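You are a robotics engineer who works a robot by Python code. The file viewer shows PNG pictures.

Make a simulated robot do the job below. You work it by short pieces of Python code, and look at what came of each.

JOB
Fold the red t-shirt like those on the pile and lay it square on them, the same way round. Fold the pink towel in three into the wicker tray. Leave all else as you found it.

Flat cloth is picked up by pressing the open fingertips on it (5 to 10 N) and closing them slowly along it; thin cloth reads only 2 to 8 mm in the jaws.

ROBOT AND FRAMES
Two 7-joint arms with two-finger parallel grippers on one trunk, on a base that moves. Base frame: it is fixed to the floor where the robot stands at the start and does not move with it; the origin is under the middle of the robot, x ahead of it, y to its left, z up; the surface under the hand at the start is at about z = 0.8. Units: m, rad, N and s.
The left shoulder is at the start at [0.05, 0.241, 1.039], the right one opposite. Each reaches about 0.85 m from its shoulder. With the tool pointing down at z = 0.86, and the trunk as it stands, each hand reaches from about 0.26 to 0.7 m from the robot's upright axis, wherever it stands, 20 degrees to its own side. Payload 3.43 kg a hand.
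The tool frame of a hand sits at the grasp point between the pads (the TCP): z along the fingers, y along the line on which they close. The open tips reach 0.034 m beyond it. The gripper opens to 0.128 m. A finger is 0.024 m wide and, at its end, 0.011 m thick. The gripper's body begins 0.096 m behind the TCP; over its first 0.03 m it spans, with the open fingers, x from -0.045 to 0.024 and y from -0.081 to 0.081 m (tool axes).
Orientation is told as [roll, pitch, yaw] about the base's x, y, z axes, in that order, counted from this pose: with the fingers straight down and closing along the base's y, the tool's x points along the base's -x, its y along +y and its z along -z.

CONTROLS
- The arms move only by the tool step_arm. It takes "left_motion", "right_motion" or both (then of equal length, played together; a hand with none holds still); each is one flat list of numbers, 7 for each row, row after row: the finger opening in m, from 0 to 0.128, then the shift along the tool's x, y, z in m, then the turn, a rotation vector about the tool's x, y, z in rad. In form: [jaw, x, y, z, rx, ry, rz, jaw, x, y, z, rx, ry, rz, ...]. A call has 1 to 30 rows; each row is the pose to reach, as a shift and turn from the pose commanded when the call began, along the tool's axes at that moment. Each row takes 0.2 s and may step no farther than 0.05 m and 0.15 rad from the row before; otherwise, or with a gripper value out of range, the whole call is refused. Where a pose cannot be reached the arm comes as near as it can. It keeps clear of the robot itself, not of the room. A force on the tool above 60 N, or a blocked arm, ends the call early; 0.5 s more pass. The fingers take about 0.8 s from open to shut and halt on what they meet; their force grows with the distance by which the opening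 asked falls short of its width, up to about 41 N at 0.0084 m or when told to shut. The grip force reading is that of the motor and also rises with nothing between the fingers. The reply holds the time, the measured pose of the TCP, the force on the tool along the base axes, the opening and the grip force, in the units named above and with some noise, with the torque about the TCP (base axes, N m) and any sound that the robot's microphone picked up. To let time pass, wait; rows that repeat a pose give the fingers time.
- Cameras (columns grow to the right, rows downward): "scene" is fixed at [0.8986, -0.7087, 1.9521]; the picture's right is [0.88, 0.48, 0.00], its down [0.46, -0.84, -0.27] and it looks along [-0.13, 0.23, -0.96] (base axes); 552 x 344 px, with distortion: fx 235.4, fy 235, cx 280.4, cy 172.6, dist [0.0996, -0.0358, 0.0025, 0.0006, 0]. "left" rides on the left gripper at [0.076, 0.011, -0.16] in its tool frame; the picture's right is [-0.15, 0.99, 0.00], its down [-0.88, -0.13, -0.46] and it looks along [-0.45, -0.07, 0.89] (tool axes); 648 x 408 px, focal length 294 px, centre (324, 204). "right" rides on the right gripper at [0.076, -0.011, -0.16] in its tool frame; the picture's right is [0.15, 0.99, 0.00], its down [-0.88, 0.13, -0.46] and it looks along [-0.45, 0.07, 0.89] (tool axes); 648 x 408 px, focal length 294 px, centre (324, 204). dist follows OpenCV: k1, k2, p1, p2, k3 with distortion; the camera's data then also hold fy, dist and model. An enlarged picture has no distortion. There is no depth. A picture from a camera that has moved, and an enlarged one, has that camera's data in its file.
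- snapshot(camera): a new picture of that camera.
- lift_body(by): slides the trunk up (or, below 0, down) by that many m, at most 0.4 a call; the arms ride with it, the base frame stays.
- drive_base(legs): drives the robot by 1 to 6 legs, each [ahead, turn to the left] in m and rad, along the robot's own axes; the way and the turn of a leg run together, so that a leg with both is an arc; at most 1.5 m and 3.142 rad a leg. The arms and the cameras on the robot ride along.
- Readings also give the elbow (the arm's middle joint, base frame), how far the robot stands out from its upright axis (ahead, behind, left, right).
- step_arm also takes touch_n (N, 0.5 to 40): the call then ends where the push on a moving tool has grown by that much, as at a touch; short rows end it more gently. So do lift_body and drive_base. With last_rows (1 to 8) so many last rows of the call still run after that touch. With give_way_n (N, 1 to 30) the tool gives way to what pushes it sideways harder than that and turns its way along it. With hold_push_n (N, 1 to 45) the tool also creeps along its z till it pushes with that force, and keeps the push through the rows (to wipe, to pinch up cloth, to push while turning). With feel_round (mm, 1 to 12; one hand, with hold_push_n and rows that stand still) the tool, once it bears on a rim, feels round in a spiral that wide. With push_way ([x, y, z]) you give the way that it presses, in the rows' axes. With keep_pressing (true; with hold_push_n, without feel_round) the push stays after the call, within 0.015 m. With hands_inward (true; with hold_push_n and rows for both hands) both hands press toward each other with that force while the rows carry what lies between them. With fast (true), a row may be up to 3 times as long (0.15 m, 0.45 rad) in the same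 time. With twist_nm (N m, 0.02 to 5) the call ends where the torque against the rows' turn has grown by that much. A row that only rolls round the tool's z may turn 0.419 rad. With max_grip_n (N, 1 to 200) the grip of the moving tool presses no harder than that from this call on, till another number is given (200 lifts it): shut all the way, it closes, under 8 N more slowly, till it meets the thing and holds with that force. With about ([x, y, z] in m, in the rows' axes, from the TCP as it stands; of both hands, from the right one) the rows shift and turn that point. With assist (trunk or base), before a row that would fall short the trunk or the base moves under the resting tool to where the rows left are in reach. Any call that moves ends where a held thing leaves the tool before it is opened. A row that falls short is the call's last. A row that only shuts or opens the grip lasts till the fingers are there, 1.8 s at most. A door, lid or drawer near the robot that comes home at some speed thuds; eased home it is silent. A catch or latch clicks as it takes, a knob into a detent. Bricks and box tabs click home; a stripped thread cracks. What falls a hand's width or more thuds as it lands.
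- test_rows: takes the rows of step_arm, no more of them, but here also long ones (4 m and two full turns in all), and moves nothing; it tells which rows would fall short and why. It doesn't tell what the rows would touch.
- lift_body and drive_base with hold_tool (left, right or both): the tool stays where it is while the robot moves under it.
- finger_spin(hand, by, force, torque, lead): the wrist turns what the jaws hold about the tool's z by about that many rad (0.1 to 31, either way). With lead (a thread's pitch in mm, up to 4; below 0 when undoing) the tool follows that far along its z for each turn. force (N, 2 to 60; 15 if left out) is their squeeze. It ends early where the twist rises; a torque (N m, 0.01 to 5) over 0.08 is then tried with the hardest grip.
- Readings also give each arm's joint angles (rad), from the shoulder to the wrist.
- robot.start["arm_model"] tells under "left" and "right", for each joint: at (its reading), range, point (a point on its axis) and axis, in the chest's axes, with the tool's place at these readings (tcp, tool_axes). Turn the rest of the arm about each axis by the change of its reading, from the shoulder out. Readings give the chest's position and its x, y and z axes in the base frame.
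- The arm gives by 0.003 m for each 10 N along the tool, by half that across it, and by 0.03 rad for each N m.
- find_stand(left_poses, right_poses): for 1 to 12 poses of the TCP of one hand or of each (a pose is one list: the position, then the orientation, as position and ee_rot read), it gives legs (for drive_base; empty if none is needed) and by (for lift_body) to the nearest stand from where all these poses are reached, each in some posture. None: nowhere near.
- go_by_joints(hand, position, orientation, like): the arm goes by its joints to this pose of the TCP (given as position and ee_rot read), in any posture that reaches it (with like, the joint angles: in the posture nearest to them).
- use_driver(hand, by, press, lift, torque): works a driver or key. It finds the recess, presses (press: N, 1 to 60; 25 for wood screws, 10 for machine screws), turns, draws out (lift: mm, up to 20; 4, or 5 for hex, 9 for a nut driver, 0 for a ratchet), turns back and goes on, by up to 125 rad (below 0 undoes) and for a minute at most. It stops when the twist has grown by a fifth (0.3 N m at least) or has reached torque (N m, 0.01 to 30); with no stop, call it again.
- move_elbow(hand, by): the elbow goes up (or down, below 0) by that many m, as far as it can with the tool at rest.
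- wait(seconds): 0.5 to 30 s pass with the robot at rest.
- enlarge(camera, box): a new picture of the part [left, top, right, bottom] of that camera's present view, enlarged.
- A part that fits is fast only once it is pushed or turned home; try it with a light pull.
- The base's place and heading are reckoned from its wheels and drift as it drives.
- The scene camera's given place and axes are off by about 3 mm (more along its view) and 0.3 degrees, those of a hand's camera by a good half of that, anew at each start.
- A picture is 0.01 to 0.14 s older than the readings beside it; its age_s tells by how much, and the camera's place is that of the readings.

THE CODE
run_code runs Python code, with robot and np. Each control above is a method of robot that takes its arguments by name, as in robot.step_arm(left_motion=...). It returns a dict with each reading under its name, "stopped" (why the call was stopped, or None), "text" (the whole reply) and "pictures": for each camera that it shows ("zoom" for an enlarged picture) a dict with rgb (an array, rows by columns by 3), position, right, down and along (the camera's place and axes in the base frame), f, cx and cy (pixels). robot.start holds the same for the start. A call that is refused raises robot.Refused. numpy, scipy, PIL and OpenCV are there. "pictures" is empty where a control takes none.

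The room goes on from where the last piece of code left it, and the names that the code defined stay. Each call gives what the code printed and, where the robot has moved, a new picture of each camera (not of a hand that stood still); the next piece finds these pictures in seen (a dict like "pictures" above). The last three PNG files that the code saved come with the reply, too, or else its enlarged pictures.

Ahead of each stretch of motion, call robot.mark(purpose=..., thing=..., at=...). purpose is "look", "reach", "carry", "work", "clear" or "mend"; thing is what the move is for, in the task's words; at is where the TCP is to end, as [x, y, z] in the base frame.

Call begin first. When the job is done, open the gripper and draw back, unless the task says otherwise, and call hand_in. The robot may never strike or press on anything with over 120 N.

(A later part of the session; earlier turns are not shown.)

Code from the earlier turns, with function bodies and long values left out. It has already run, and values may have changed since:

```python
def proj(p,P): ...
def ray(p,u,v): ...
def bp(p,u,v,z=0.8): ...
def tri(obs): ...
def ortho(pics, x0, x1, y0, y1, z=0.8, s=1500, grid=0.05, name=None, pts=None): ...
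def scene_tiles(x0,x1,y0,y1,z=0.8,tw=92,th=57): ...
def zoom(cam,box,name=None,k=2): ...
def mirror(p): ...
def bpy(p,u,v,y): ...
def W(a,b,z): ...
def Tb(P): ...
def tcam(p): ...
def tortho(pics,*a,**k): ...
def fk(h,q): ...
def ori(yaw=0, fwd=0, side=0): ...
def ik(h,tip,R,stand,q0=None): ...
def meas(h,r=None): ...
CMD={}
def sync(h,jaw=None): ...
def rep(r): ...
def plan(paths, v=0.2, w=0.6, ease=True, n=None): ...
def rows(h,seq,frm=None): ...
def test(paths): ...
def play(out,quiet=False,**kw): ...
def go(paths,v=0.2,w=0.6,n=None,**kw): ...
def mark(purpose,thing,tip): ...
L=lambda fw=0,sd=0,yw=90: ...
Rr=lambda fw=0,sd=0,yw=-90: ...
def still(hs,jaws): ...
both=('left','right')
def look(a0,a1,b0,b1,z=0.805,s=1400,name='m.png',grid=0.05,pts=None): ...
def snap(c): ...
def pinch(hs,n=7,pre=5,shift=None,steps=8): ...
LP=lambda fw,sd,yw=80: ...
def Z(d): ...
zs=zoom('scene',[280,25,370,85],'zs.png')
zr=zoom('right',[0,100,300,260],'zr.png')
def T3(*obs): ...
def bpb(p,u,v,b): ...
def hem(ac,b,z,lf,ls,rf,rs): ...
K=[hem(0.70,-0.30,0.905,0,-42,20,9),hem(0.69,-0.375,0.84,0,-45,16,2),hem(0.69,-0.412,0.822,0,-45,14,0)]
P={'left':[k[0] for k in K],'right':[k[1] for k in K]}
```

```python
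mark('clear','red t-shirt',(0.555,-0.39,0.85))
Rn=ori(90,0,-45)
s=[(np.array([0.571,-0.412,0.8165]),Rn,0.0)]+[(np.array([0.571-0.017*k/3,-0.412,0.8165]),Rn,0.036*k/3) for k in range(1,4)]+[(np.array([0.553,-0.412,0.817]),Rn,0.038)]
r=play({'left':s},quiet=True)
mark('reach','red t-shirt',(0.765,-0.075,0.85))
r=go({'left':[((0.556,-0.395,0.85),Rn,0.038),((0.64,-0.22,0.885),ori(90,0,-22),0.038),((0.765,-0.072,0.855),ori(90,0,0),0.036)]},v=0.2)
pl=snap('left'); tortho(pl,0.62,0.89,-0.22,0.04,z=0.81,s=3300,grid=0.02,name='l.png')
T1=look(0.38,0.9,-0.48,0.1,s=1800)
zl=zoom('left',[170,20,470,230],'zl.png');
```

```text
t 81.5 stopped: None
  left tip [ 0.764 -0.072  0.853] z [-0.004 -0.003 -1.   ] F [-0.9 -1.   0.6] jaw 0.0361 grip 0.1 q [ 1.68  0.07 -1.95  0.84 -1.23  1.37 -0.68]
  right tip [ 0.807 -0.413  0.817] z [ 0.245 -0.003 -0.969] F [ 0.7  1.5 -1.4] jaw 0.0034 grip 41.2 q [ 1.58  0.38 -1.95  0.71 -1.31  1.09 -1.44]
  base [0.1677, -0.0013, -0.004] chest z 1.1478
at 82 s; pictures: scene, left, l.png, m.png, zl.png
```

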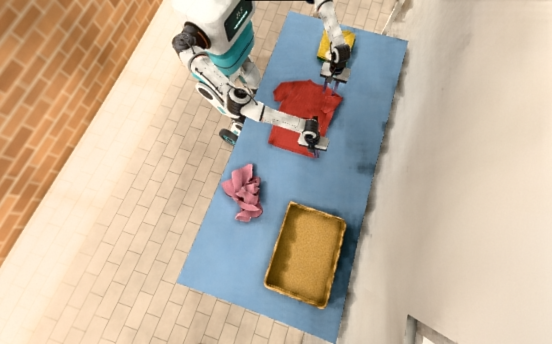

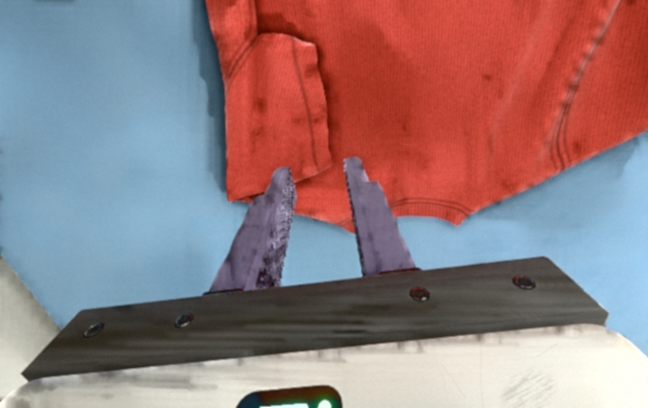

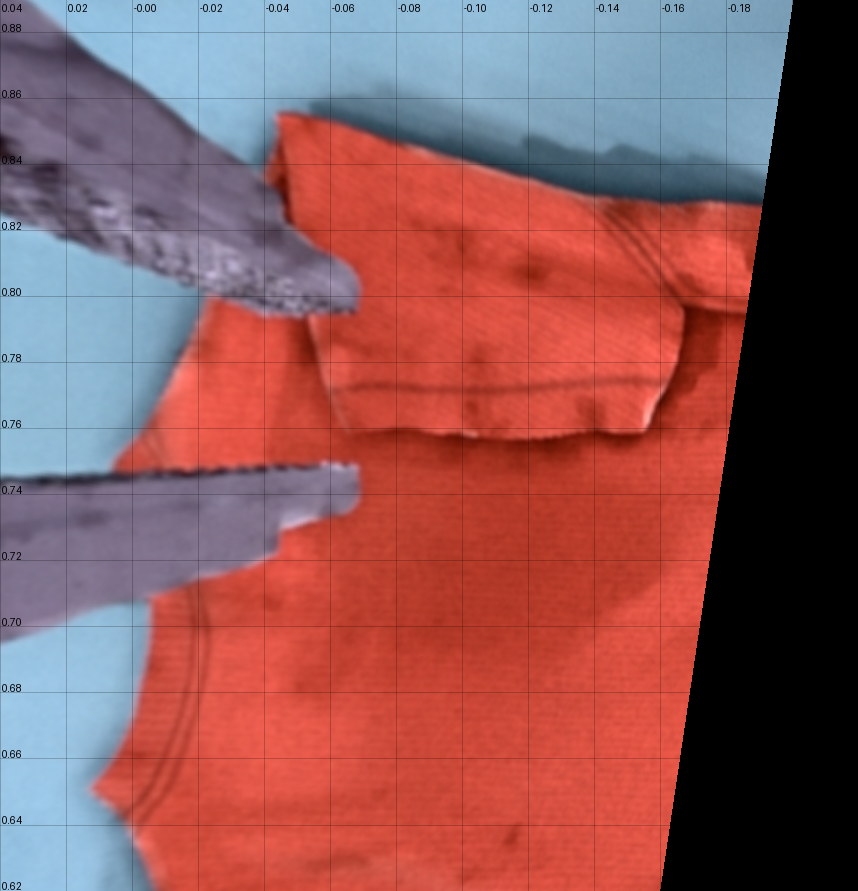

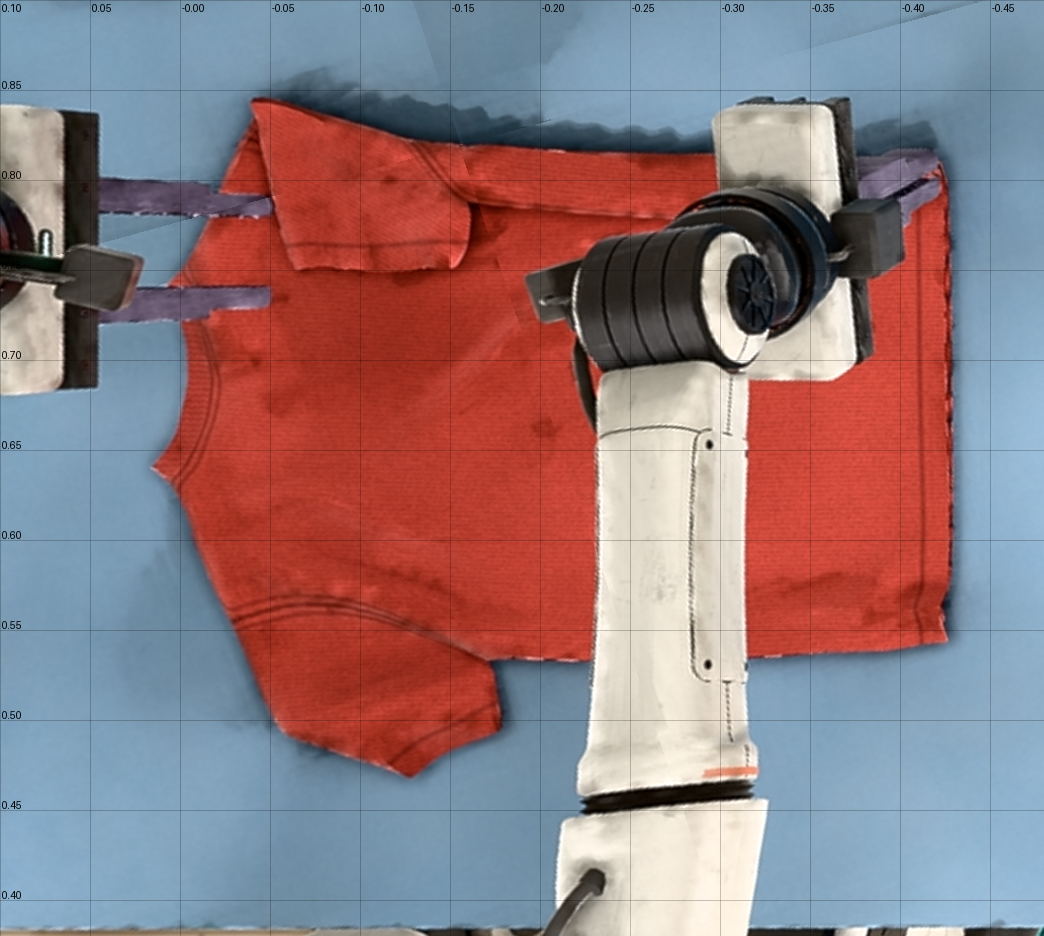

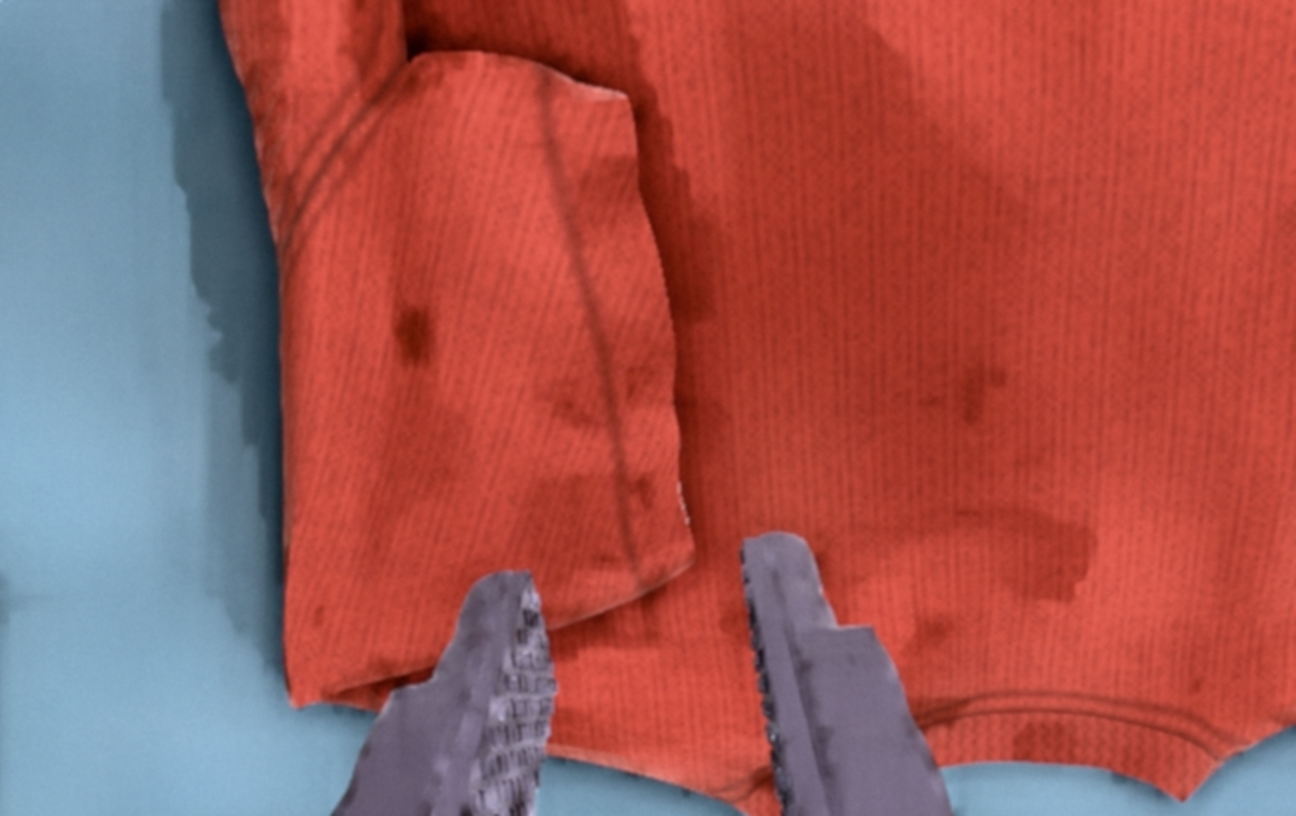

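```python
mark('reach','red t-shirt',(0.79,-0.08,0.808))
r=go({'left':[((0.772,-0.078,0.83),L(3),0.04),((0.773,-0.080,0.809),L(4),0.04)]},v=0.08)
t=CMD['left'][0].copy()
mark('work','red t-shirt',(0.79,-0.08,0.808))
s=[(t+[0.018*k/7,0,-0.0008*k/7],L(4),0.04*(1-k/7)) for k in range(1,8)]+[(t+[0.018,0,-0.0008],L(4),0.0)]*2
r=play({'left':s})
zl=zoom('left',[170,20,470,230],'zl.png');
```

```text
t 83.0 stopped: None
  left tip [ 0.773 -0.081  0.807] z [ 0.066  0.005 -0.998] F [-0.8  2.1  1.5] jaw 0.0399 grip 0.1 q [ 1.61  0.04 -2.    0.84 -1.3   1.25 -0.63]
  right tip [ 0.807 -0.413  0.817] z [ 0.245 -0.003 -0.969] F [ 0.5  1.2 -1.3] jaw 0.0034 grip 41.5 q [ 1.58  0.38 -1.95  0.7  -1.31  1.09 -1.44]
  base [0.1677, -0.0013, -0.004] chest z 1.1478
t 84.9 stopped: None
  left tip [ 0.79  -0.081  0.807] z [ 0.07  -0.002 -0.998] F [-1.6 -0.2  2.6] jaw 0.0057 grip 5.9 q [ 1.58 -0.   -1.98  0.7  -1.3   1.27 -0.72]
  right tip [ 0.807 -0.413  0.817] z [ 0.245 -0.003 -0.969] F [ 0.3  1.7 -1.6] jaw 0.0034 grip 41.0 q [ 1.58  0.38 -1.95  0.7  -1.31  1.09 -1.44]
  base [0.1677, -0.0013, -0.004] chest z 1.1478
at 85 s; pictures: scene, left, zl.png
```

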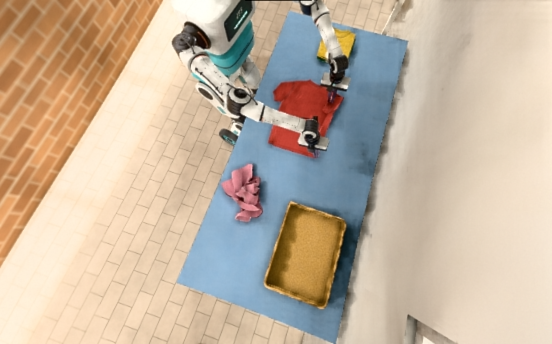

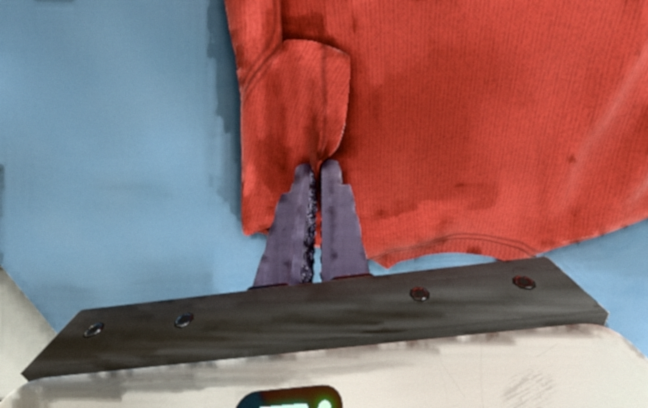

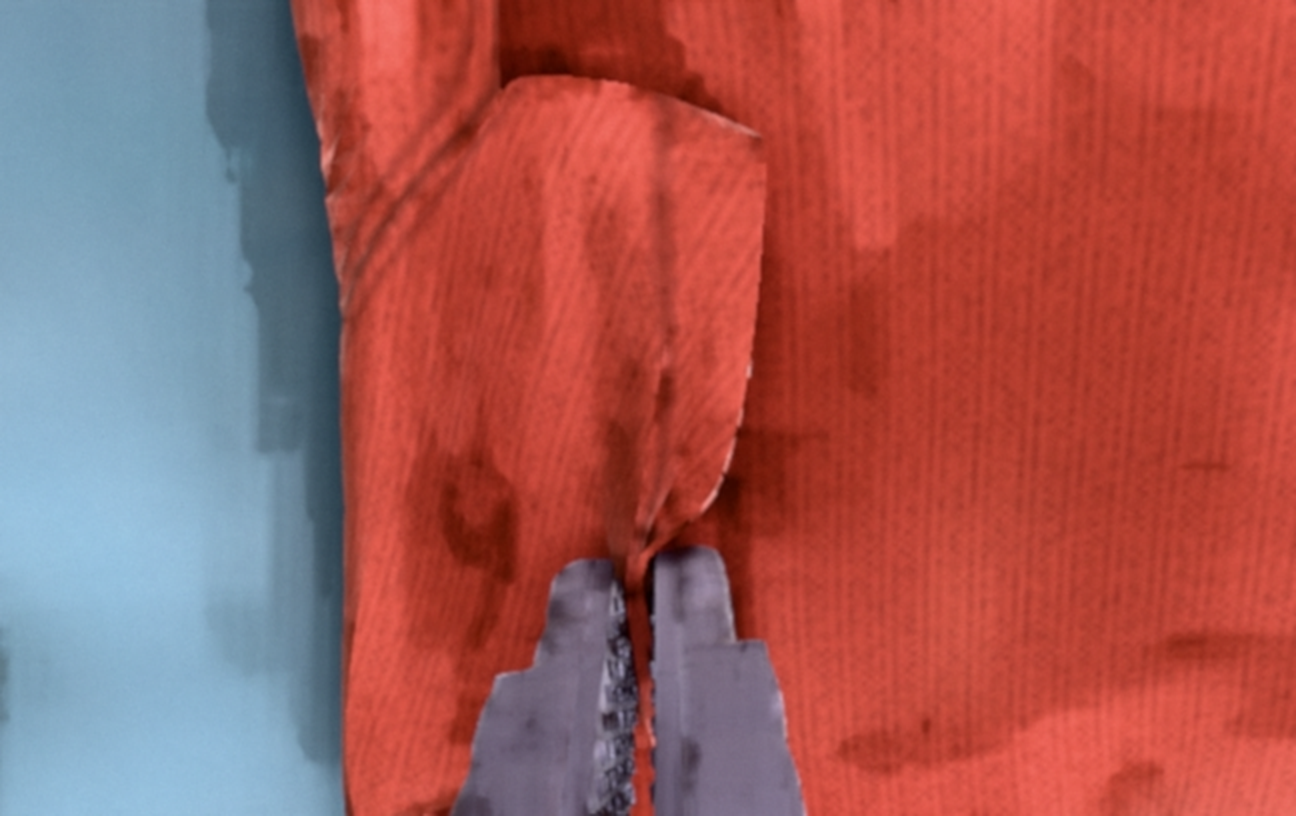

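```python
P={'left':[((0.78,-0.082,0.84),L(4,0,93),0),((0.725,-0.09,0.85),L(2,0,105),0),((0.675,-0.098,0.818),L(0,0,116),0)],
   'right':[((0.803,-0.413,0.838),Rr(11),0),((0.78,-0.413,0.842),Rr(6),0),((0.76,-0.413,0.816),Rr(2),0)]}
test(P)
mark('work','red t-shirt',(0.675,-0.098,0.818))
r=go(P,v=0.09)
T1=look(0.42,0.9,-0.48,0.1,s=1900)
```

```text
every row is in reach
t 87.4 stopped: None
  left tip [ 0.674 -0.099  0.816] z [ 0.001 -0.003 -1.   ] F [ 0.1  0.2 -0.4] jaw 0.0057 grip 5.1 q [ 1.74  0.12 -2.04  1.28 -1.26  1.19  0.12]
  right tip [ 0.758 -0.414  0.812] z [ 0.033 -0.004 -0.999] F [1.3 0.4 1.4] jaw 0.003 grip 41.4 q [ 1.57  0.33 -1.95  0.6  -1.26  1.32 -1.5 ]
  base [0.1677, -0.0013, -0.004] chest z 1.1481
at 87 s; pictures: scene, right, left, m.png
```

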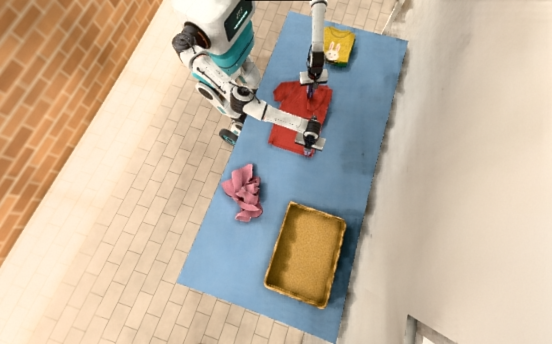

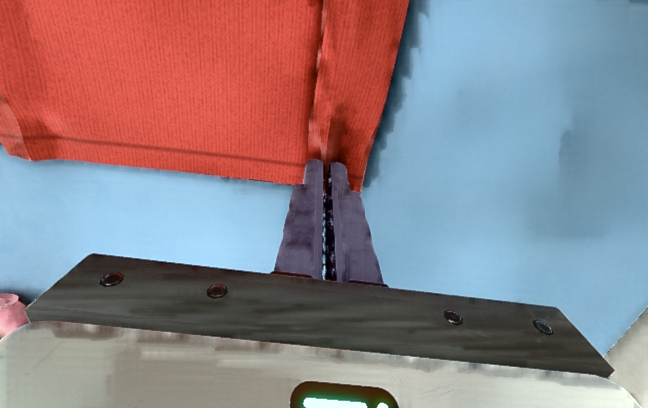

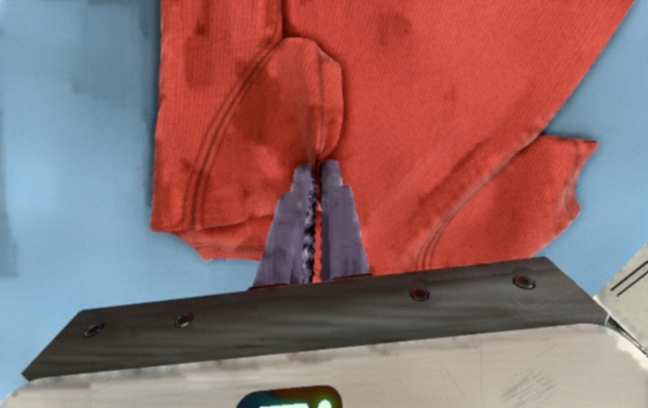

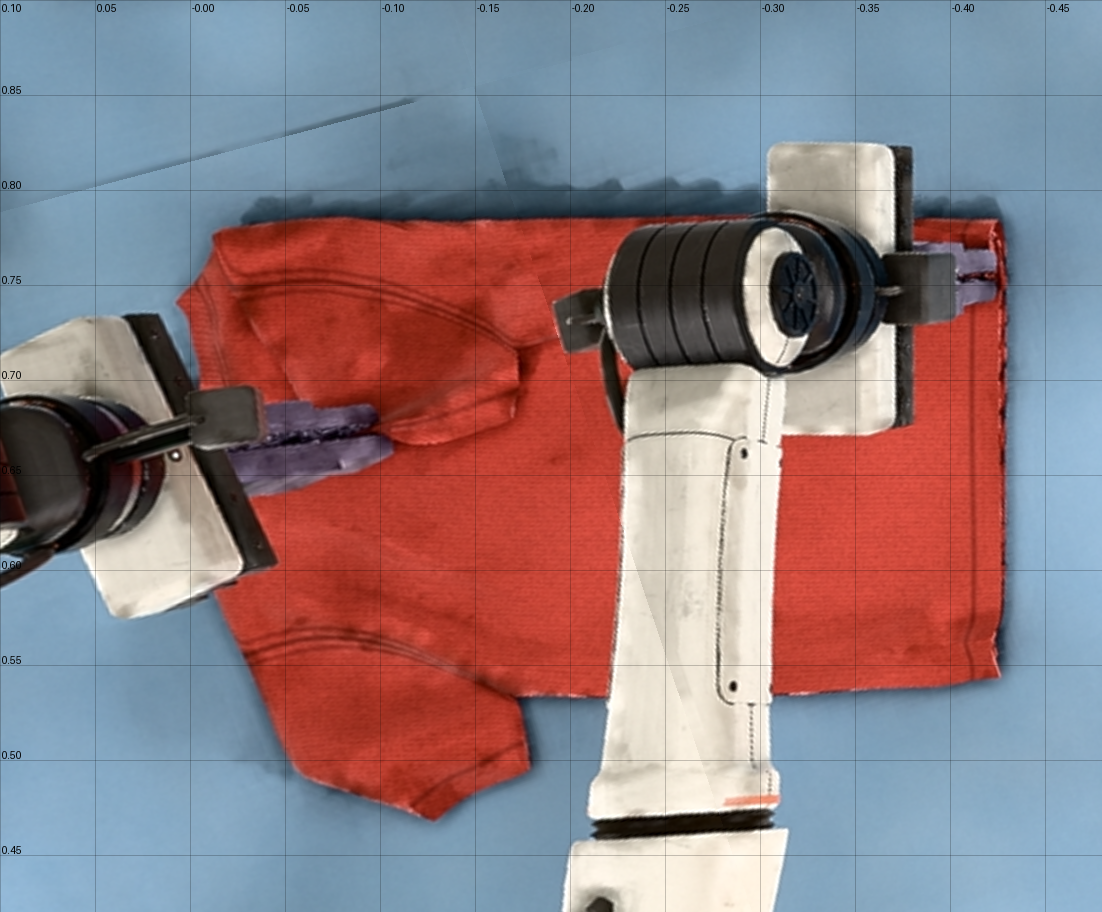

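```python
mark('clear','red t-shirt',(0.655,-0.107,0.85))
tl=CMD['left'][0].copy(); tr=CMD['right'][0].copy(); dl=np.array([-np.cos(np.radians(26)),-np.sin(np.radians(26)),0])
sl=[(tl+[0,0,-0.005],L(0,0,116),0.0)]+[(tl+[0,0,-0.006]+dl*0.018*k/3,L(0,0,116),0.004+0.034*k/3) for k in range(1,4)]+[(tl+[0,0,-0.005]+dl*0.019,L(0,0,116),0.04)]
sr=[(tr+[0,0,-0.002],Rr(2),0.0)]+[(tr+[-0.018*k/3,0,-0.003],Rr(2),0.004+0.034*k/3) for k in range(1,4)]+[(tr+[-0.019,0,-0.002],Rr(2),0.04)]
r=play({'left':sl,'right':sr},quiet=True)
mark('reach','red t-shirt',(0.508,-0.085,0.80))
P={'left':[((0.652,-0.106,0.85),L(0,0,114),0.04),((0.54,-0.09,0.85),L(0,0,94),0.038),((0.507,-0.085,0.816),L(),0.036)],
   'right':[((0.736,-0.413,0.85),Rr(1),0.04),((0.595,-0.413,0.85),Rr(),0.034),((0.561,-0.413,0.816),Rr(),0.032)]}
r=go(P,v=0.16)
T1=look(0.42,0.9,-0.48,0.1,s=1900)
tortho(snap('left'),0.42,0.80,-0.2,0.04,z=0.805,s=2600,grid=0.02,name='l.png');tortho(snap('right'),0.48,0.82,-0.48,-0.28,z=0.805,s=2600,grid=0.02,name='r.png');
```

```text
t 92.2 stopped: None
  left tip [ 0.507 -0.085  0.813] z [ 0.004 -0.004 -1.   ] F [-0.4 -1.1  1.9] jaw 0.0369 grip 0.1 q [ 1.85  0.16 -2.06  1.93 -1.45  1.07  0.29]
  right tip [ 0.559 -0.413  0.812] z [ 0.002  0.003 -1.   ] F [2.  0.5 0.2] jaw 0.0319 grip 0.1 q [ 1.85  0.96 -2.16  1.78 -1.48  1.19 -0.99]
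  base [0.1677, -0.0013, -0.004] chest z 1.1495
at 92 s; pictures: scene, right, left, m.png, l.png, r.png
```

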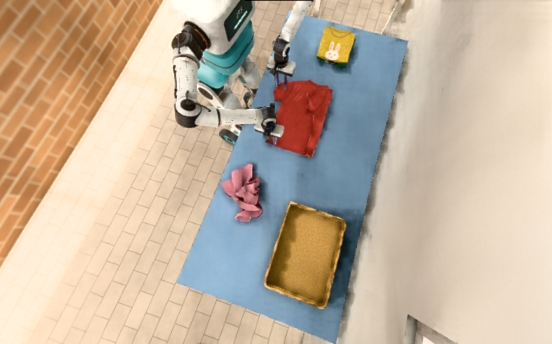

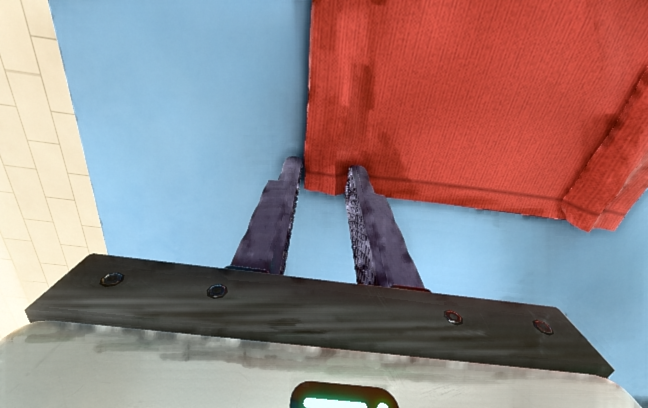

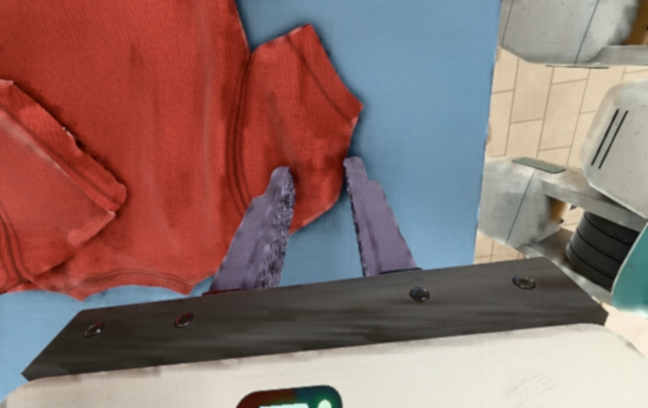

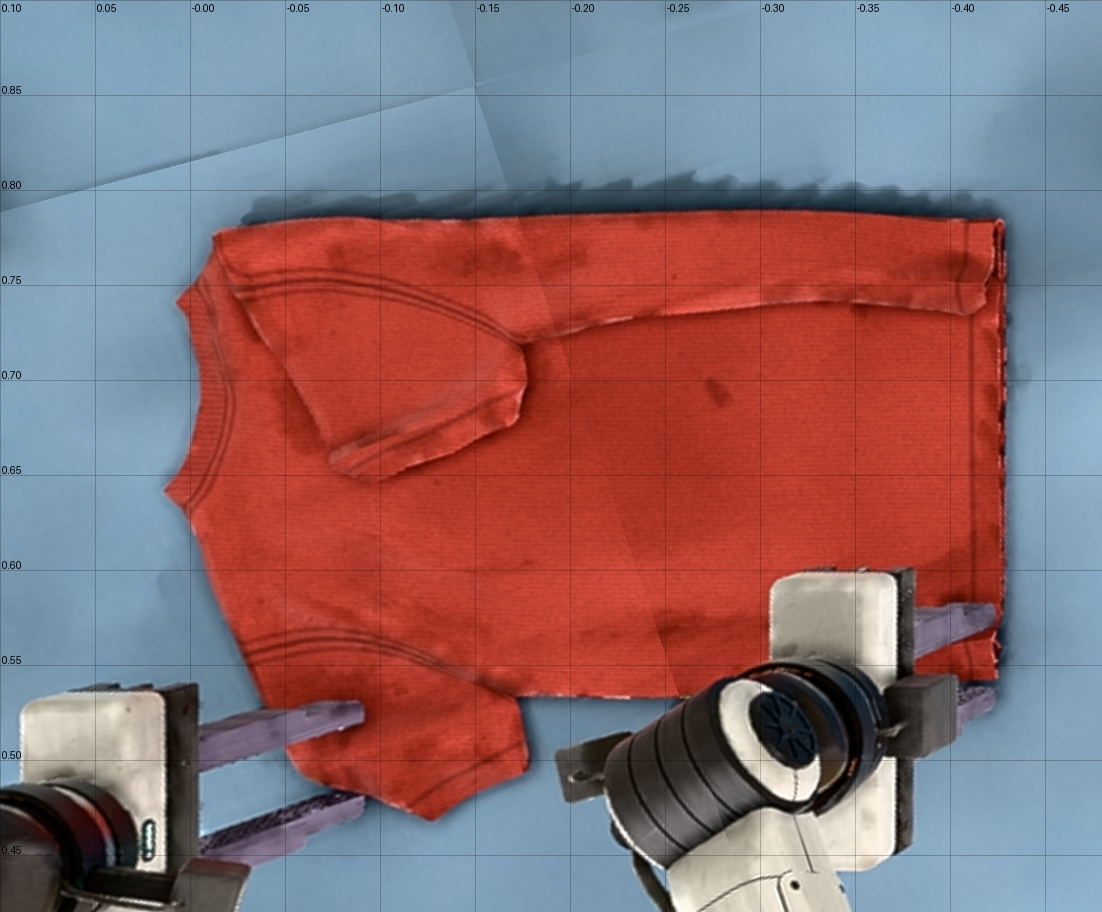

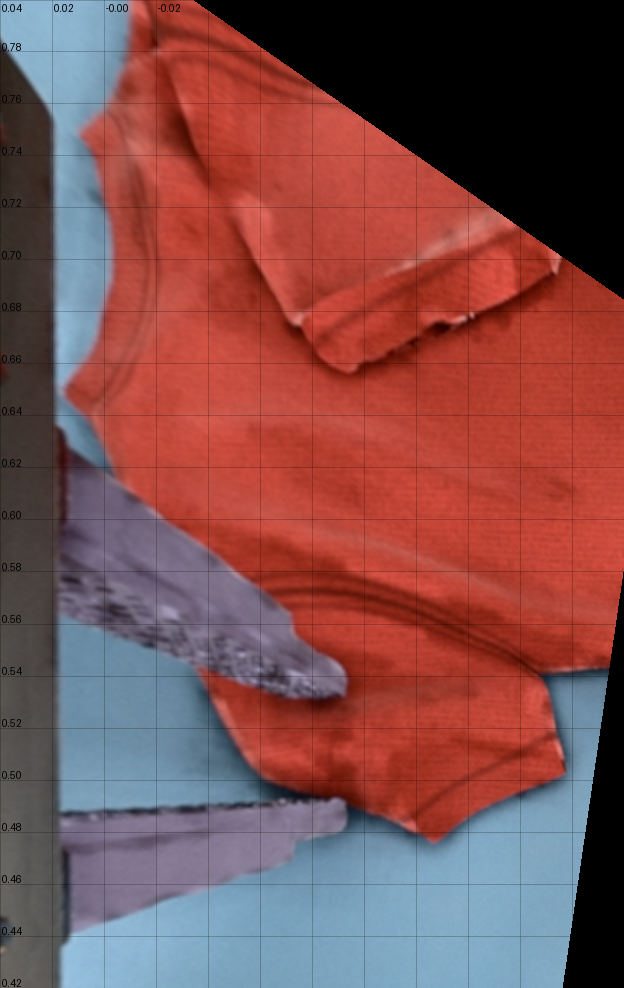

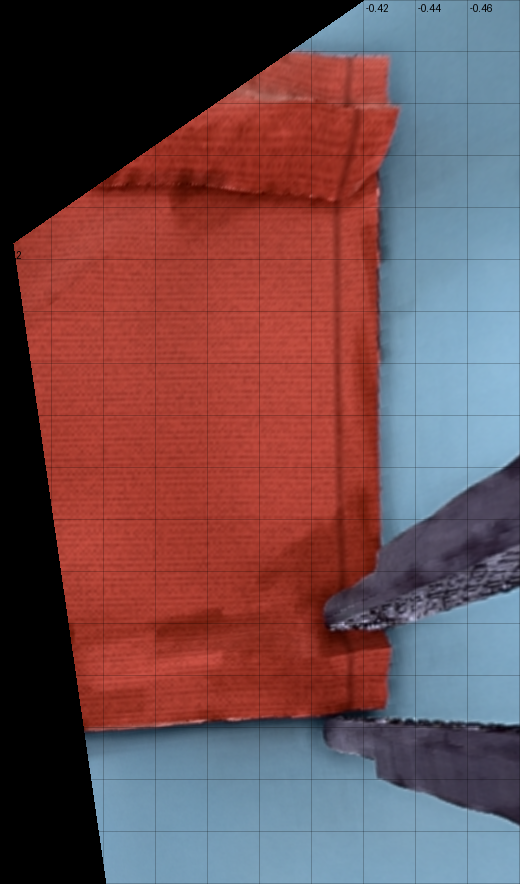

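```python
mark('work','red t-shirt',(0.52,-0.085,0.803))
r=pinch(both,n=6,pre=4,shift={'left':(0.016,0,0),'right':(0.015,0,0)})
zoom('left',[240,110,420,230],'zl.png'); zoom('right',[240,110,420,230],'zr.png');
```

```text
t 95.3 stopped: None
  left tip [ 0.522 -0.086  0.803] z [ 0.002 -0.002 -1.   ] F [-1.4 -2.1  5.2] jaw 0.0046 grip 6.9 q [ 1.82  0.16 -2.07  1.87 -1.46  1.06  0.23]
  right tip [ 0.575 -0.413  0.802] z [-0.002 -0.005 -1.   ] F [-2.7  0.6  7.4] jaw 0.0038 grip 41.1 q [ 1.81  0.91 -2.14  1.71 -1.48  1.18 -1.  ]
  base [0.1677, -0.0013, -0.004] chest z 1.1495
at 95 s; pictures: scene, right, left, zl.png, zr.png
```

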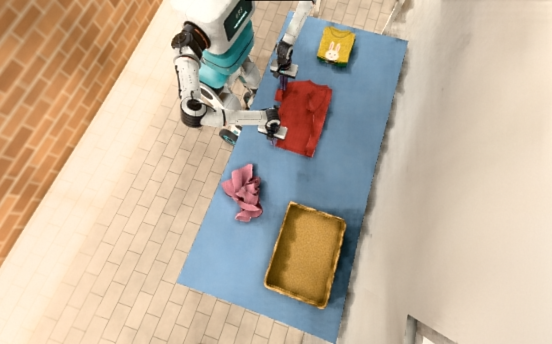

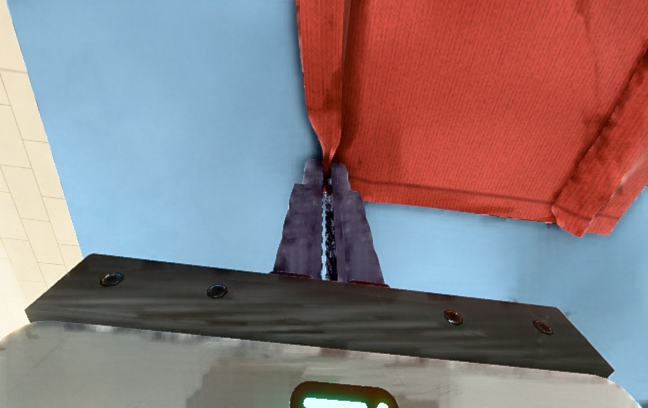

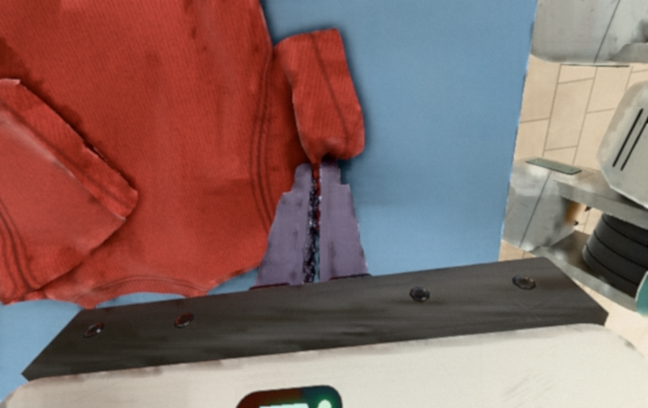

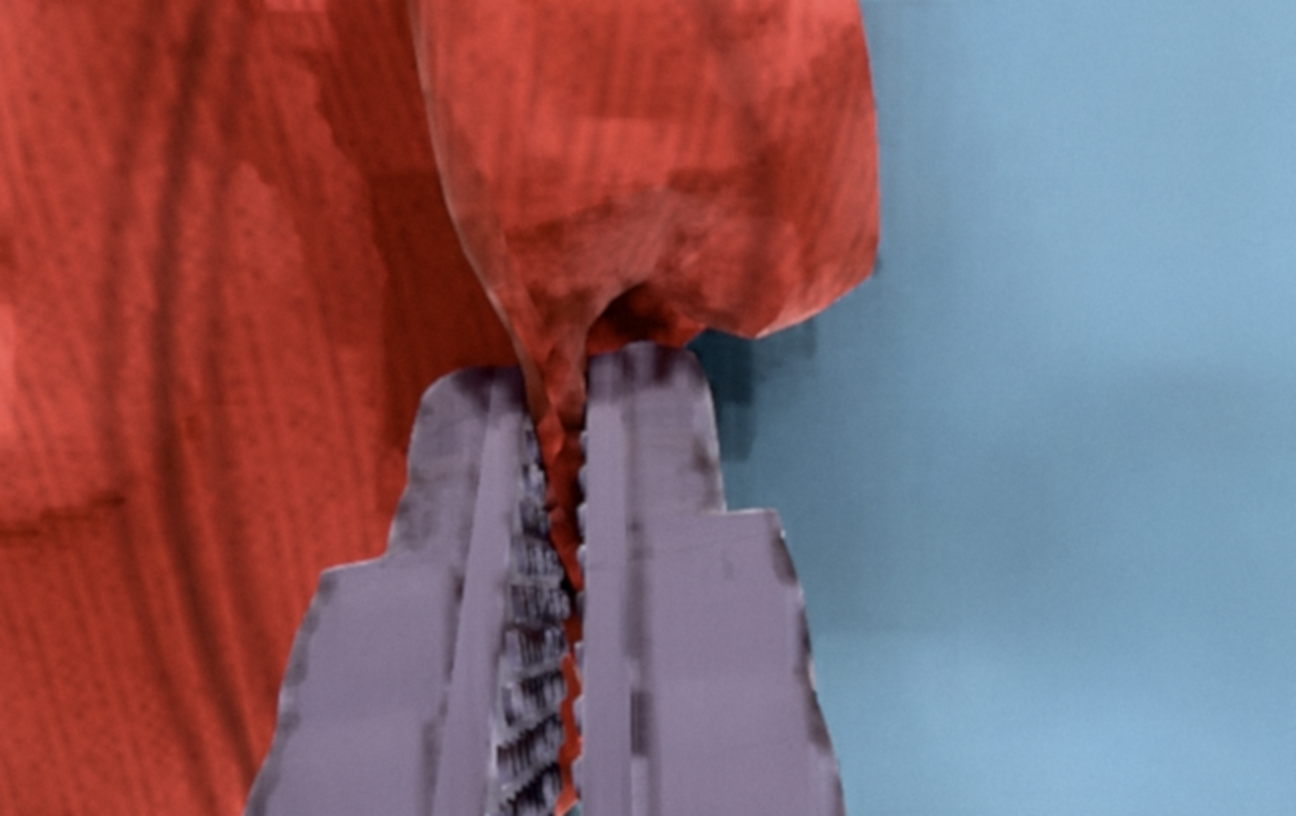

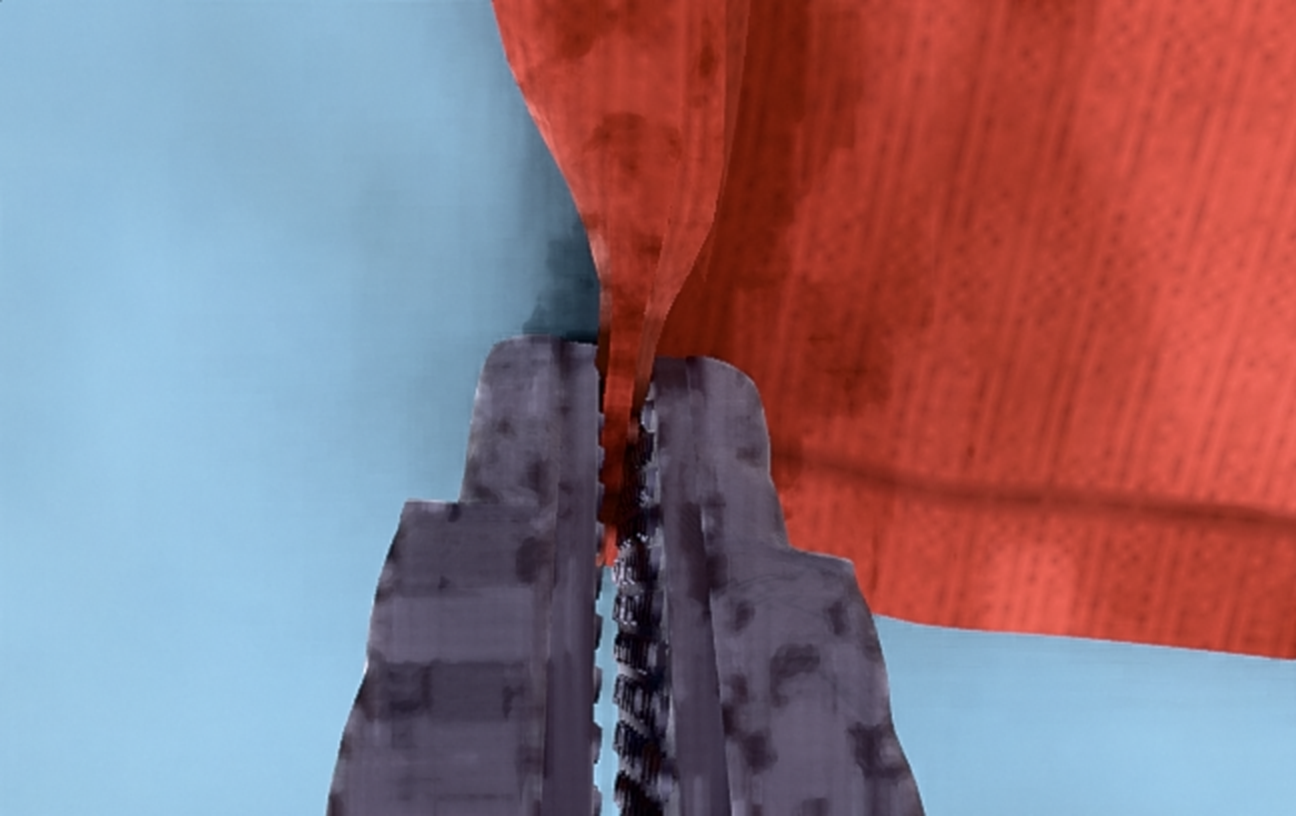

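```python
P={'left':[((0.533,-0.085,0.85),L(0),0),((0.575,-0.084,0.887),L(-3),0),((0.63,-0.084,0.894),L(-7),0),((0.68,-0.084,0.862),L(-11),0),((0.70,-0.084,0.827),L(-14),0)],
   'right':[((0.578,-0.414,0.826),Rr(0),0),((0.596,-0.414,0.843),Rr(-4),0),((0.62,-0.414,0.847),Rr(-9),0),((0.642,-0.414,0.834),Rr(-14),0),((0.650,-0.414,0.819),Rr(-18),0)]}
test(P)
mark('work','red t-shirt',(0.70,-0.084,0.827))
r=go(P,v=0.11)
T1=look(0.5,0.9,-0.48,0.1,s=1900)
```

```text
every row is in reach
t 98.8 stopped: None
  left tip [ 0.701 -0.083  0.825] z [-0.239 -0.001 -0.971] F [ 0.  -2.2 -0.2] jaw 0.0046 grip 6.4 q [ 1.58  0.02 -1.91  0.76 -1.13  1.5  -0.71]
  right tip [ 0.65  -0.414  0.816] z [-0.307  0.001 -0.952] F [-0.4  1.1 -0.7] jaw 0.0038 grip 41.0 q [ 1.61  0.41 -2.04  0.77 -1.17  1.59 -1.45]
  base [0.1677, -0.0013, -0.004] chest z 1.1495
at 100 s; pictures: scene, right, left, m.png
```

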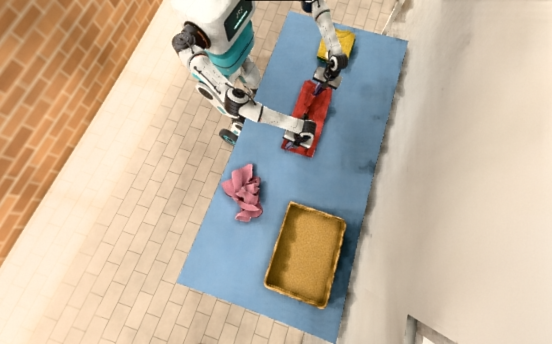

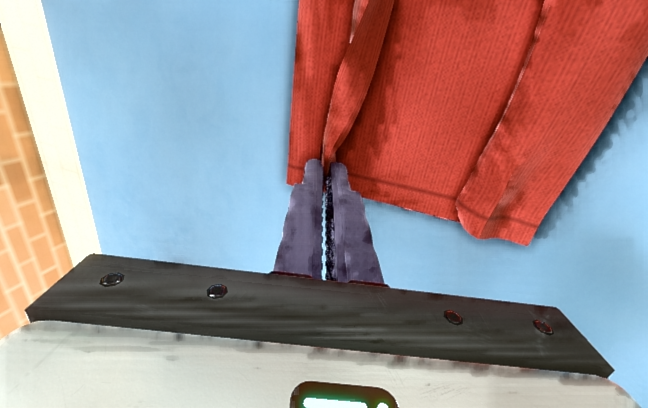

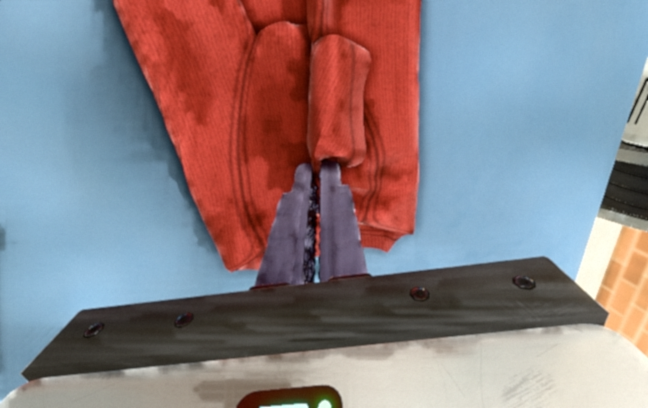

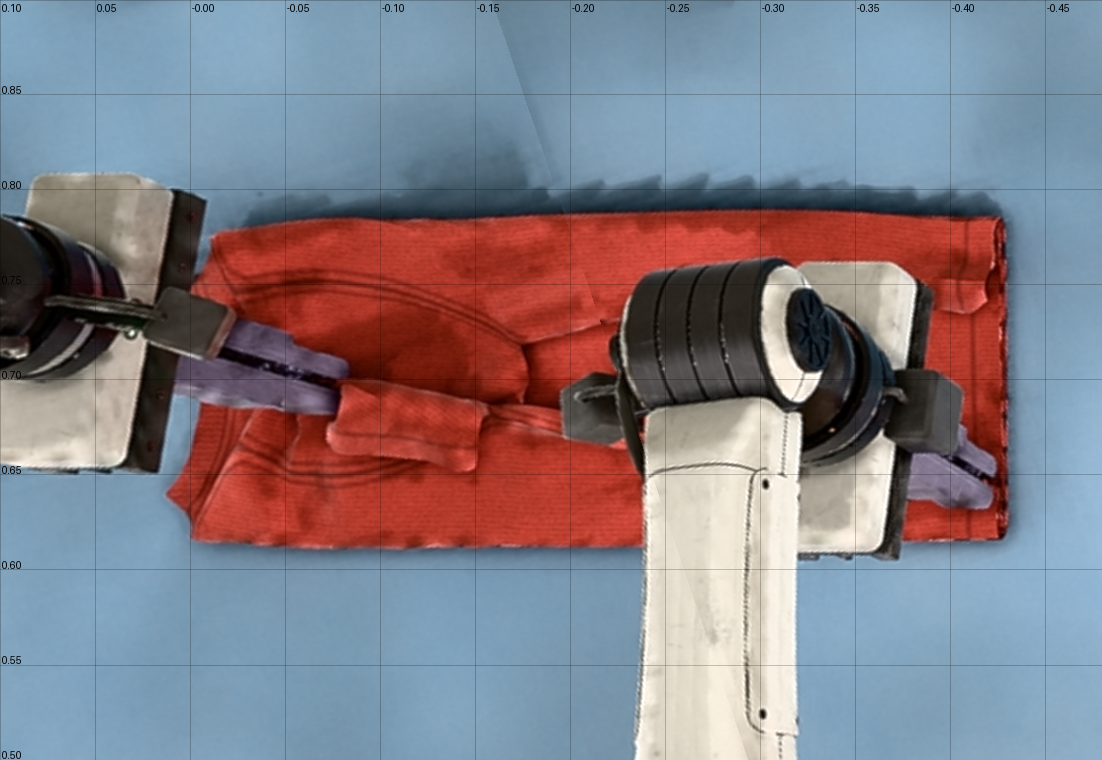

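```python
mark('clear','red t-shirt',(0.765,-0.10,0.85))
sl=[((0.701,-0.084,0.822),L(-14),0.0),((0.706,-0.085,0.822),L(-12),0.015),((0.713,-0.087,0.822),L(-9),0.03),((0.722,-0.091,0.821),L(-6),0.032),((0.734,-0.097,0.820),L(-3),0.032),((0.747,-0.103,0.820),L(0),0.032),((0.758,-0.107,0.820),L(2),0.032),((0.765,-0.108,0.828),L(4),0.032),((0.767,-0.105,0.848),L(5),0.032)]
sr=[((0.650,-0.414,0.817),Rr(-18),0.0),((0.655,-0.414,0.817),Rr(-15),0.015),((0.662,-0.414,0.817),Rr(-11),0.03),((0.670,-0.413,0.815),Rr(-7),0.032),((0.679,-0.412,0.8135),Rr(-3),0.032),((0.689,-0.411,0.813),Rr(0),0.032),((0.698,-0.41,0.813),Rr(0),0.032),((0.703,-0.41,0.822),Rr(0),0.032),((0.705,-0.41,0.842),Rr(0),0.032)]
r=play({h:[(np.array(t),R,j) for t,R,j in s] for h,s in (('left',sl),('right',sr))})
T1=look(0.5,0.9,-0.48,0.1,s=1900)
```

```text
t 102.5 stopped: None
  left tip [ 0.769 -0.104  0.845] z [ 0.087  0.004 -0.996] F [-1.3 -1.8  0.4] jaw 0.0315 grip 0.0 q [ 1.68 -0.   -1.99  0.84 -1.27  1.29 -0.59]
  right tip [ 0.705 -0.409  0.838] z [ 0.002  0.007 -1.   ] F [ 0.2  1.6 -2.6] jaw 0.0319 grip 0.0 q [ 1.72  0.54 -2.04  1.05 -1.25  1.3  -1.32]
  base [0.1677, -0.0013, -0.004] chest z 1.1498
at 103 s; pictures: scene, right, left, m.png
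```

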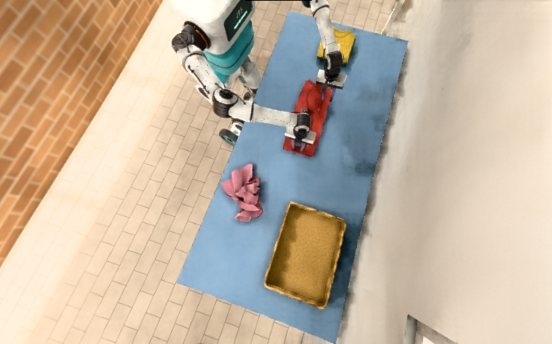

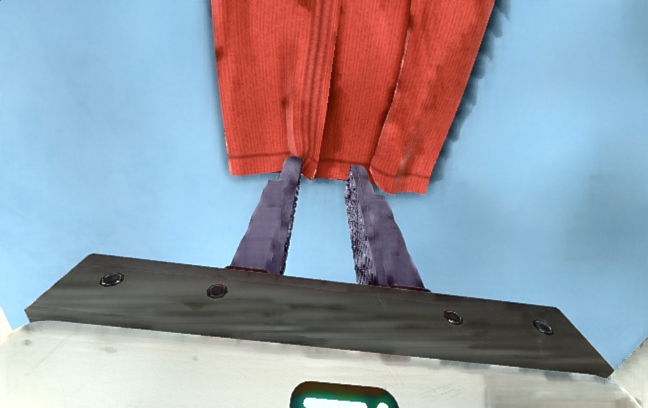

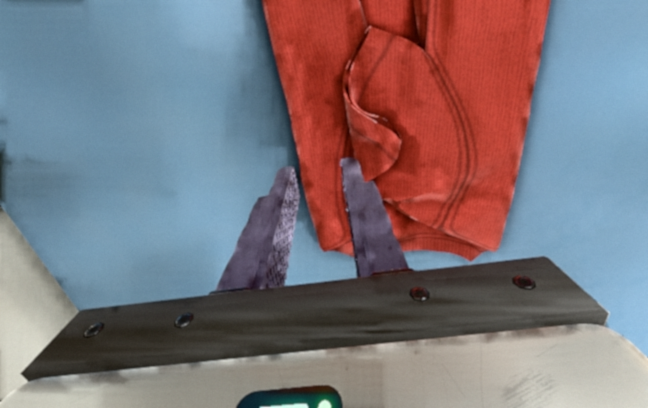

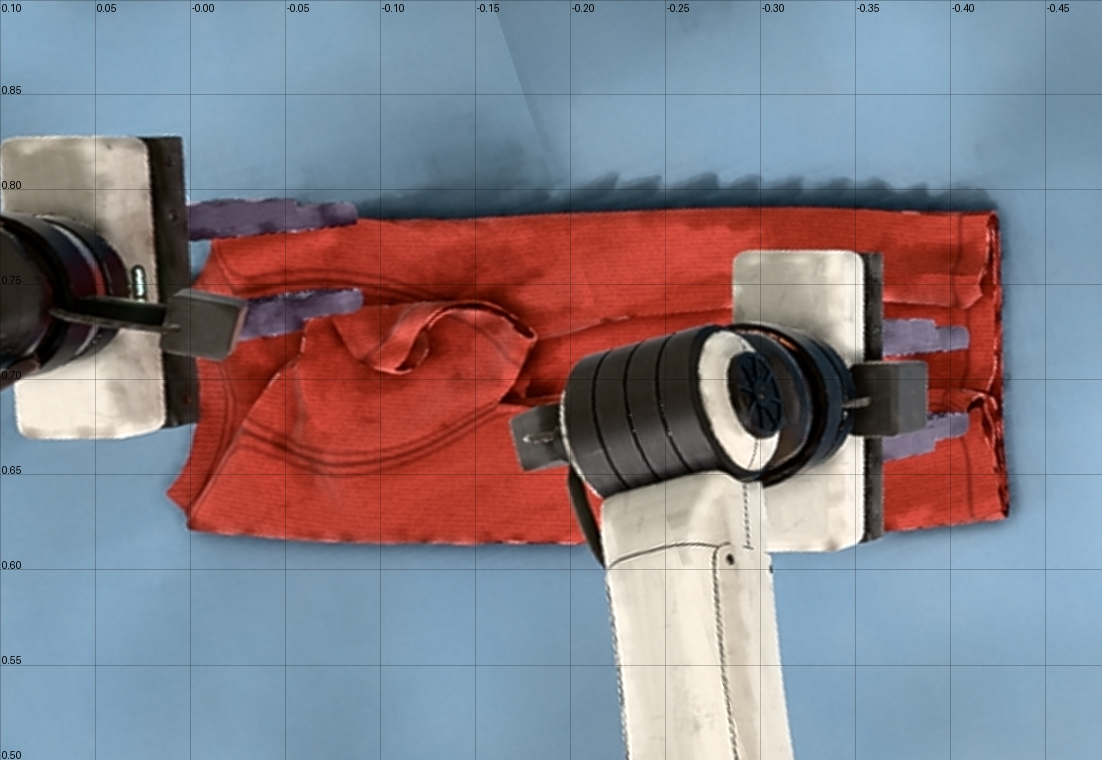

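```python
zl=zoom('left',[290,0,490,230],'zl.png'); zs=zoom('scene',[292,76,338,122],'zs.png')
RB=lambda fw=0,sd=0,yw=-180: ori(yw,fw,sd)
test({'left':[((0.68,0.0,0.92),L(0,-10),0.03),((0.55,0.2,0.95),L(0,0,45),0.03),((0.55,0.2,0.95),L(0,0,45),0.03),((0.55,0.2,0.95),L(0,0,45),0.03),((0.55,0.2,0.95),L(0,0,45),0.03)],
      'right':[((0.71,-0.41,0.84),RB(0,0,-135),0.035),((0.71,-0.41,0.803),RB(0,0),0.035),((0.71,-0.33,0.92),RB(5,0),0),((0.71,-0.18,0.93),RB(12,-10),0),((0.71,-0.03,0.83),RB(22,-15),0)]})
```

```text
every row is in reach
at 103 s; pictures: scene, zl.png, zs.png
```

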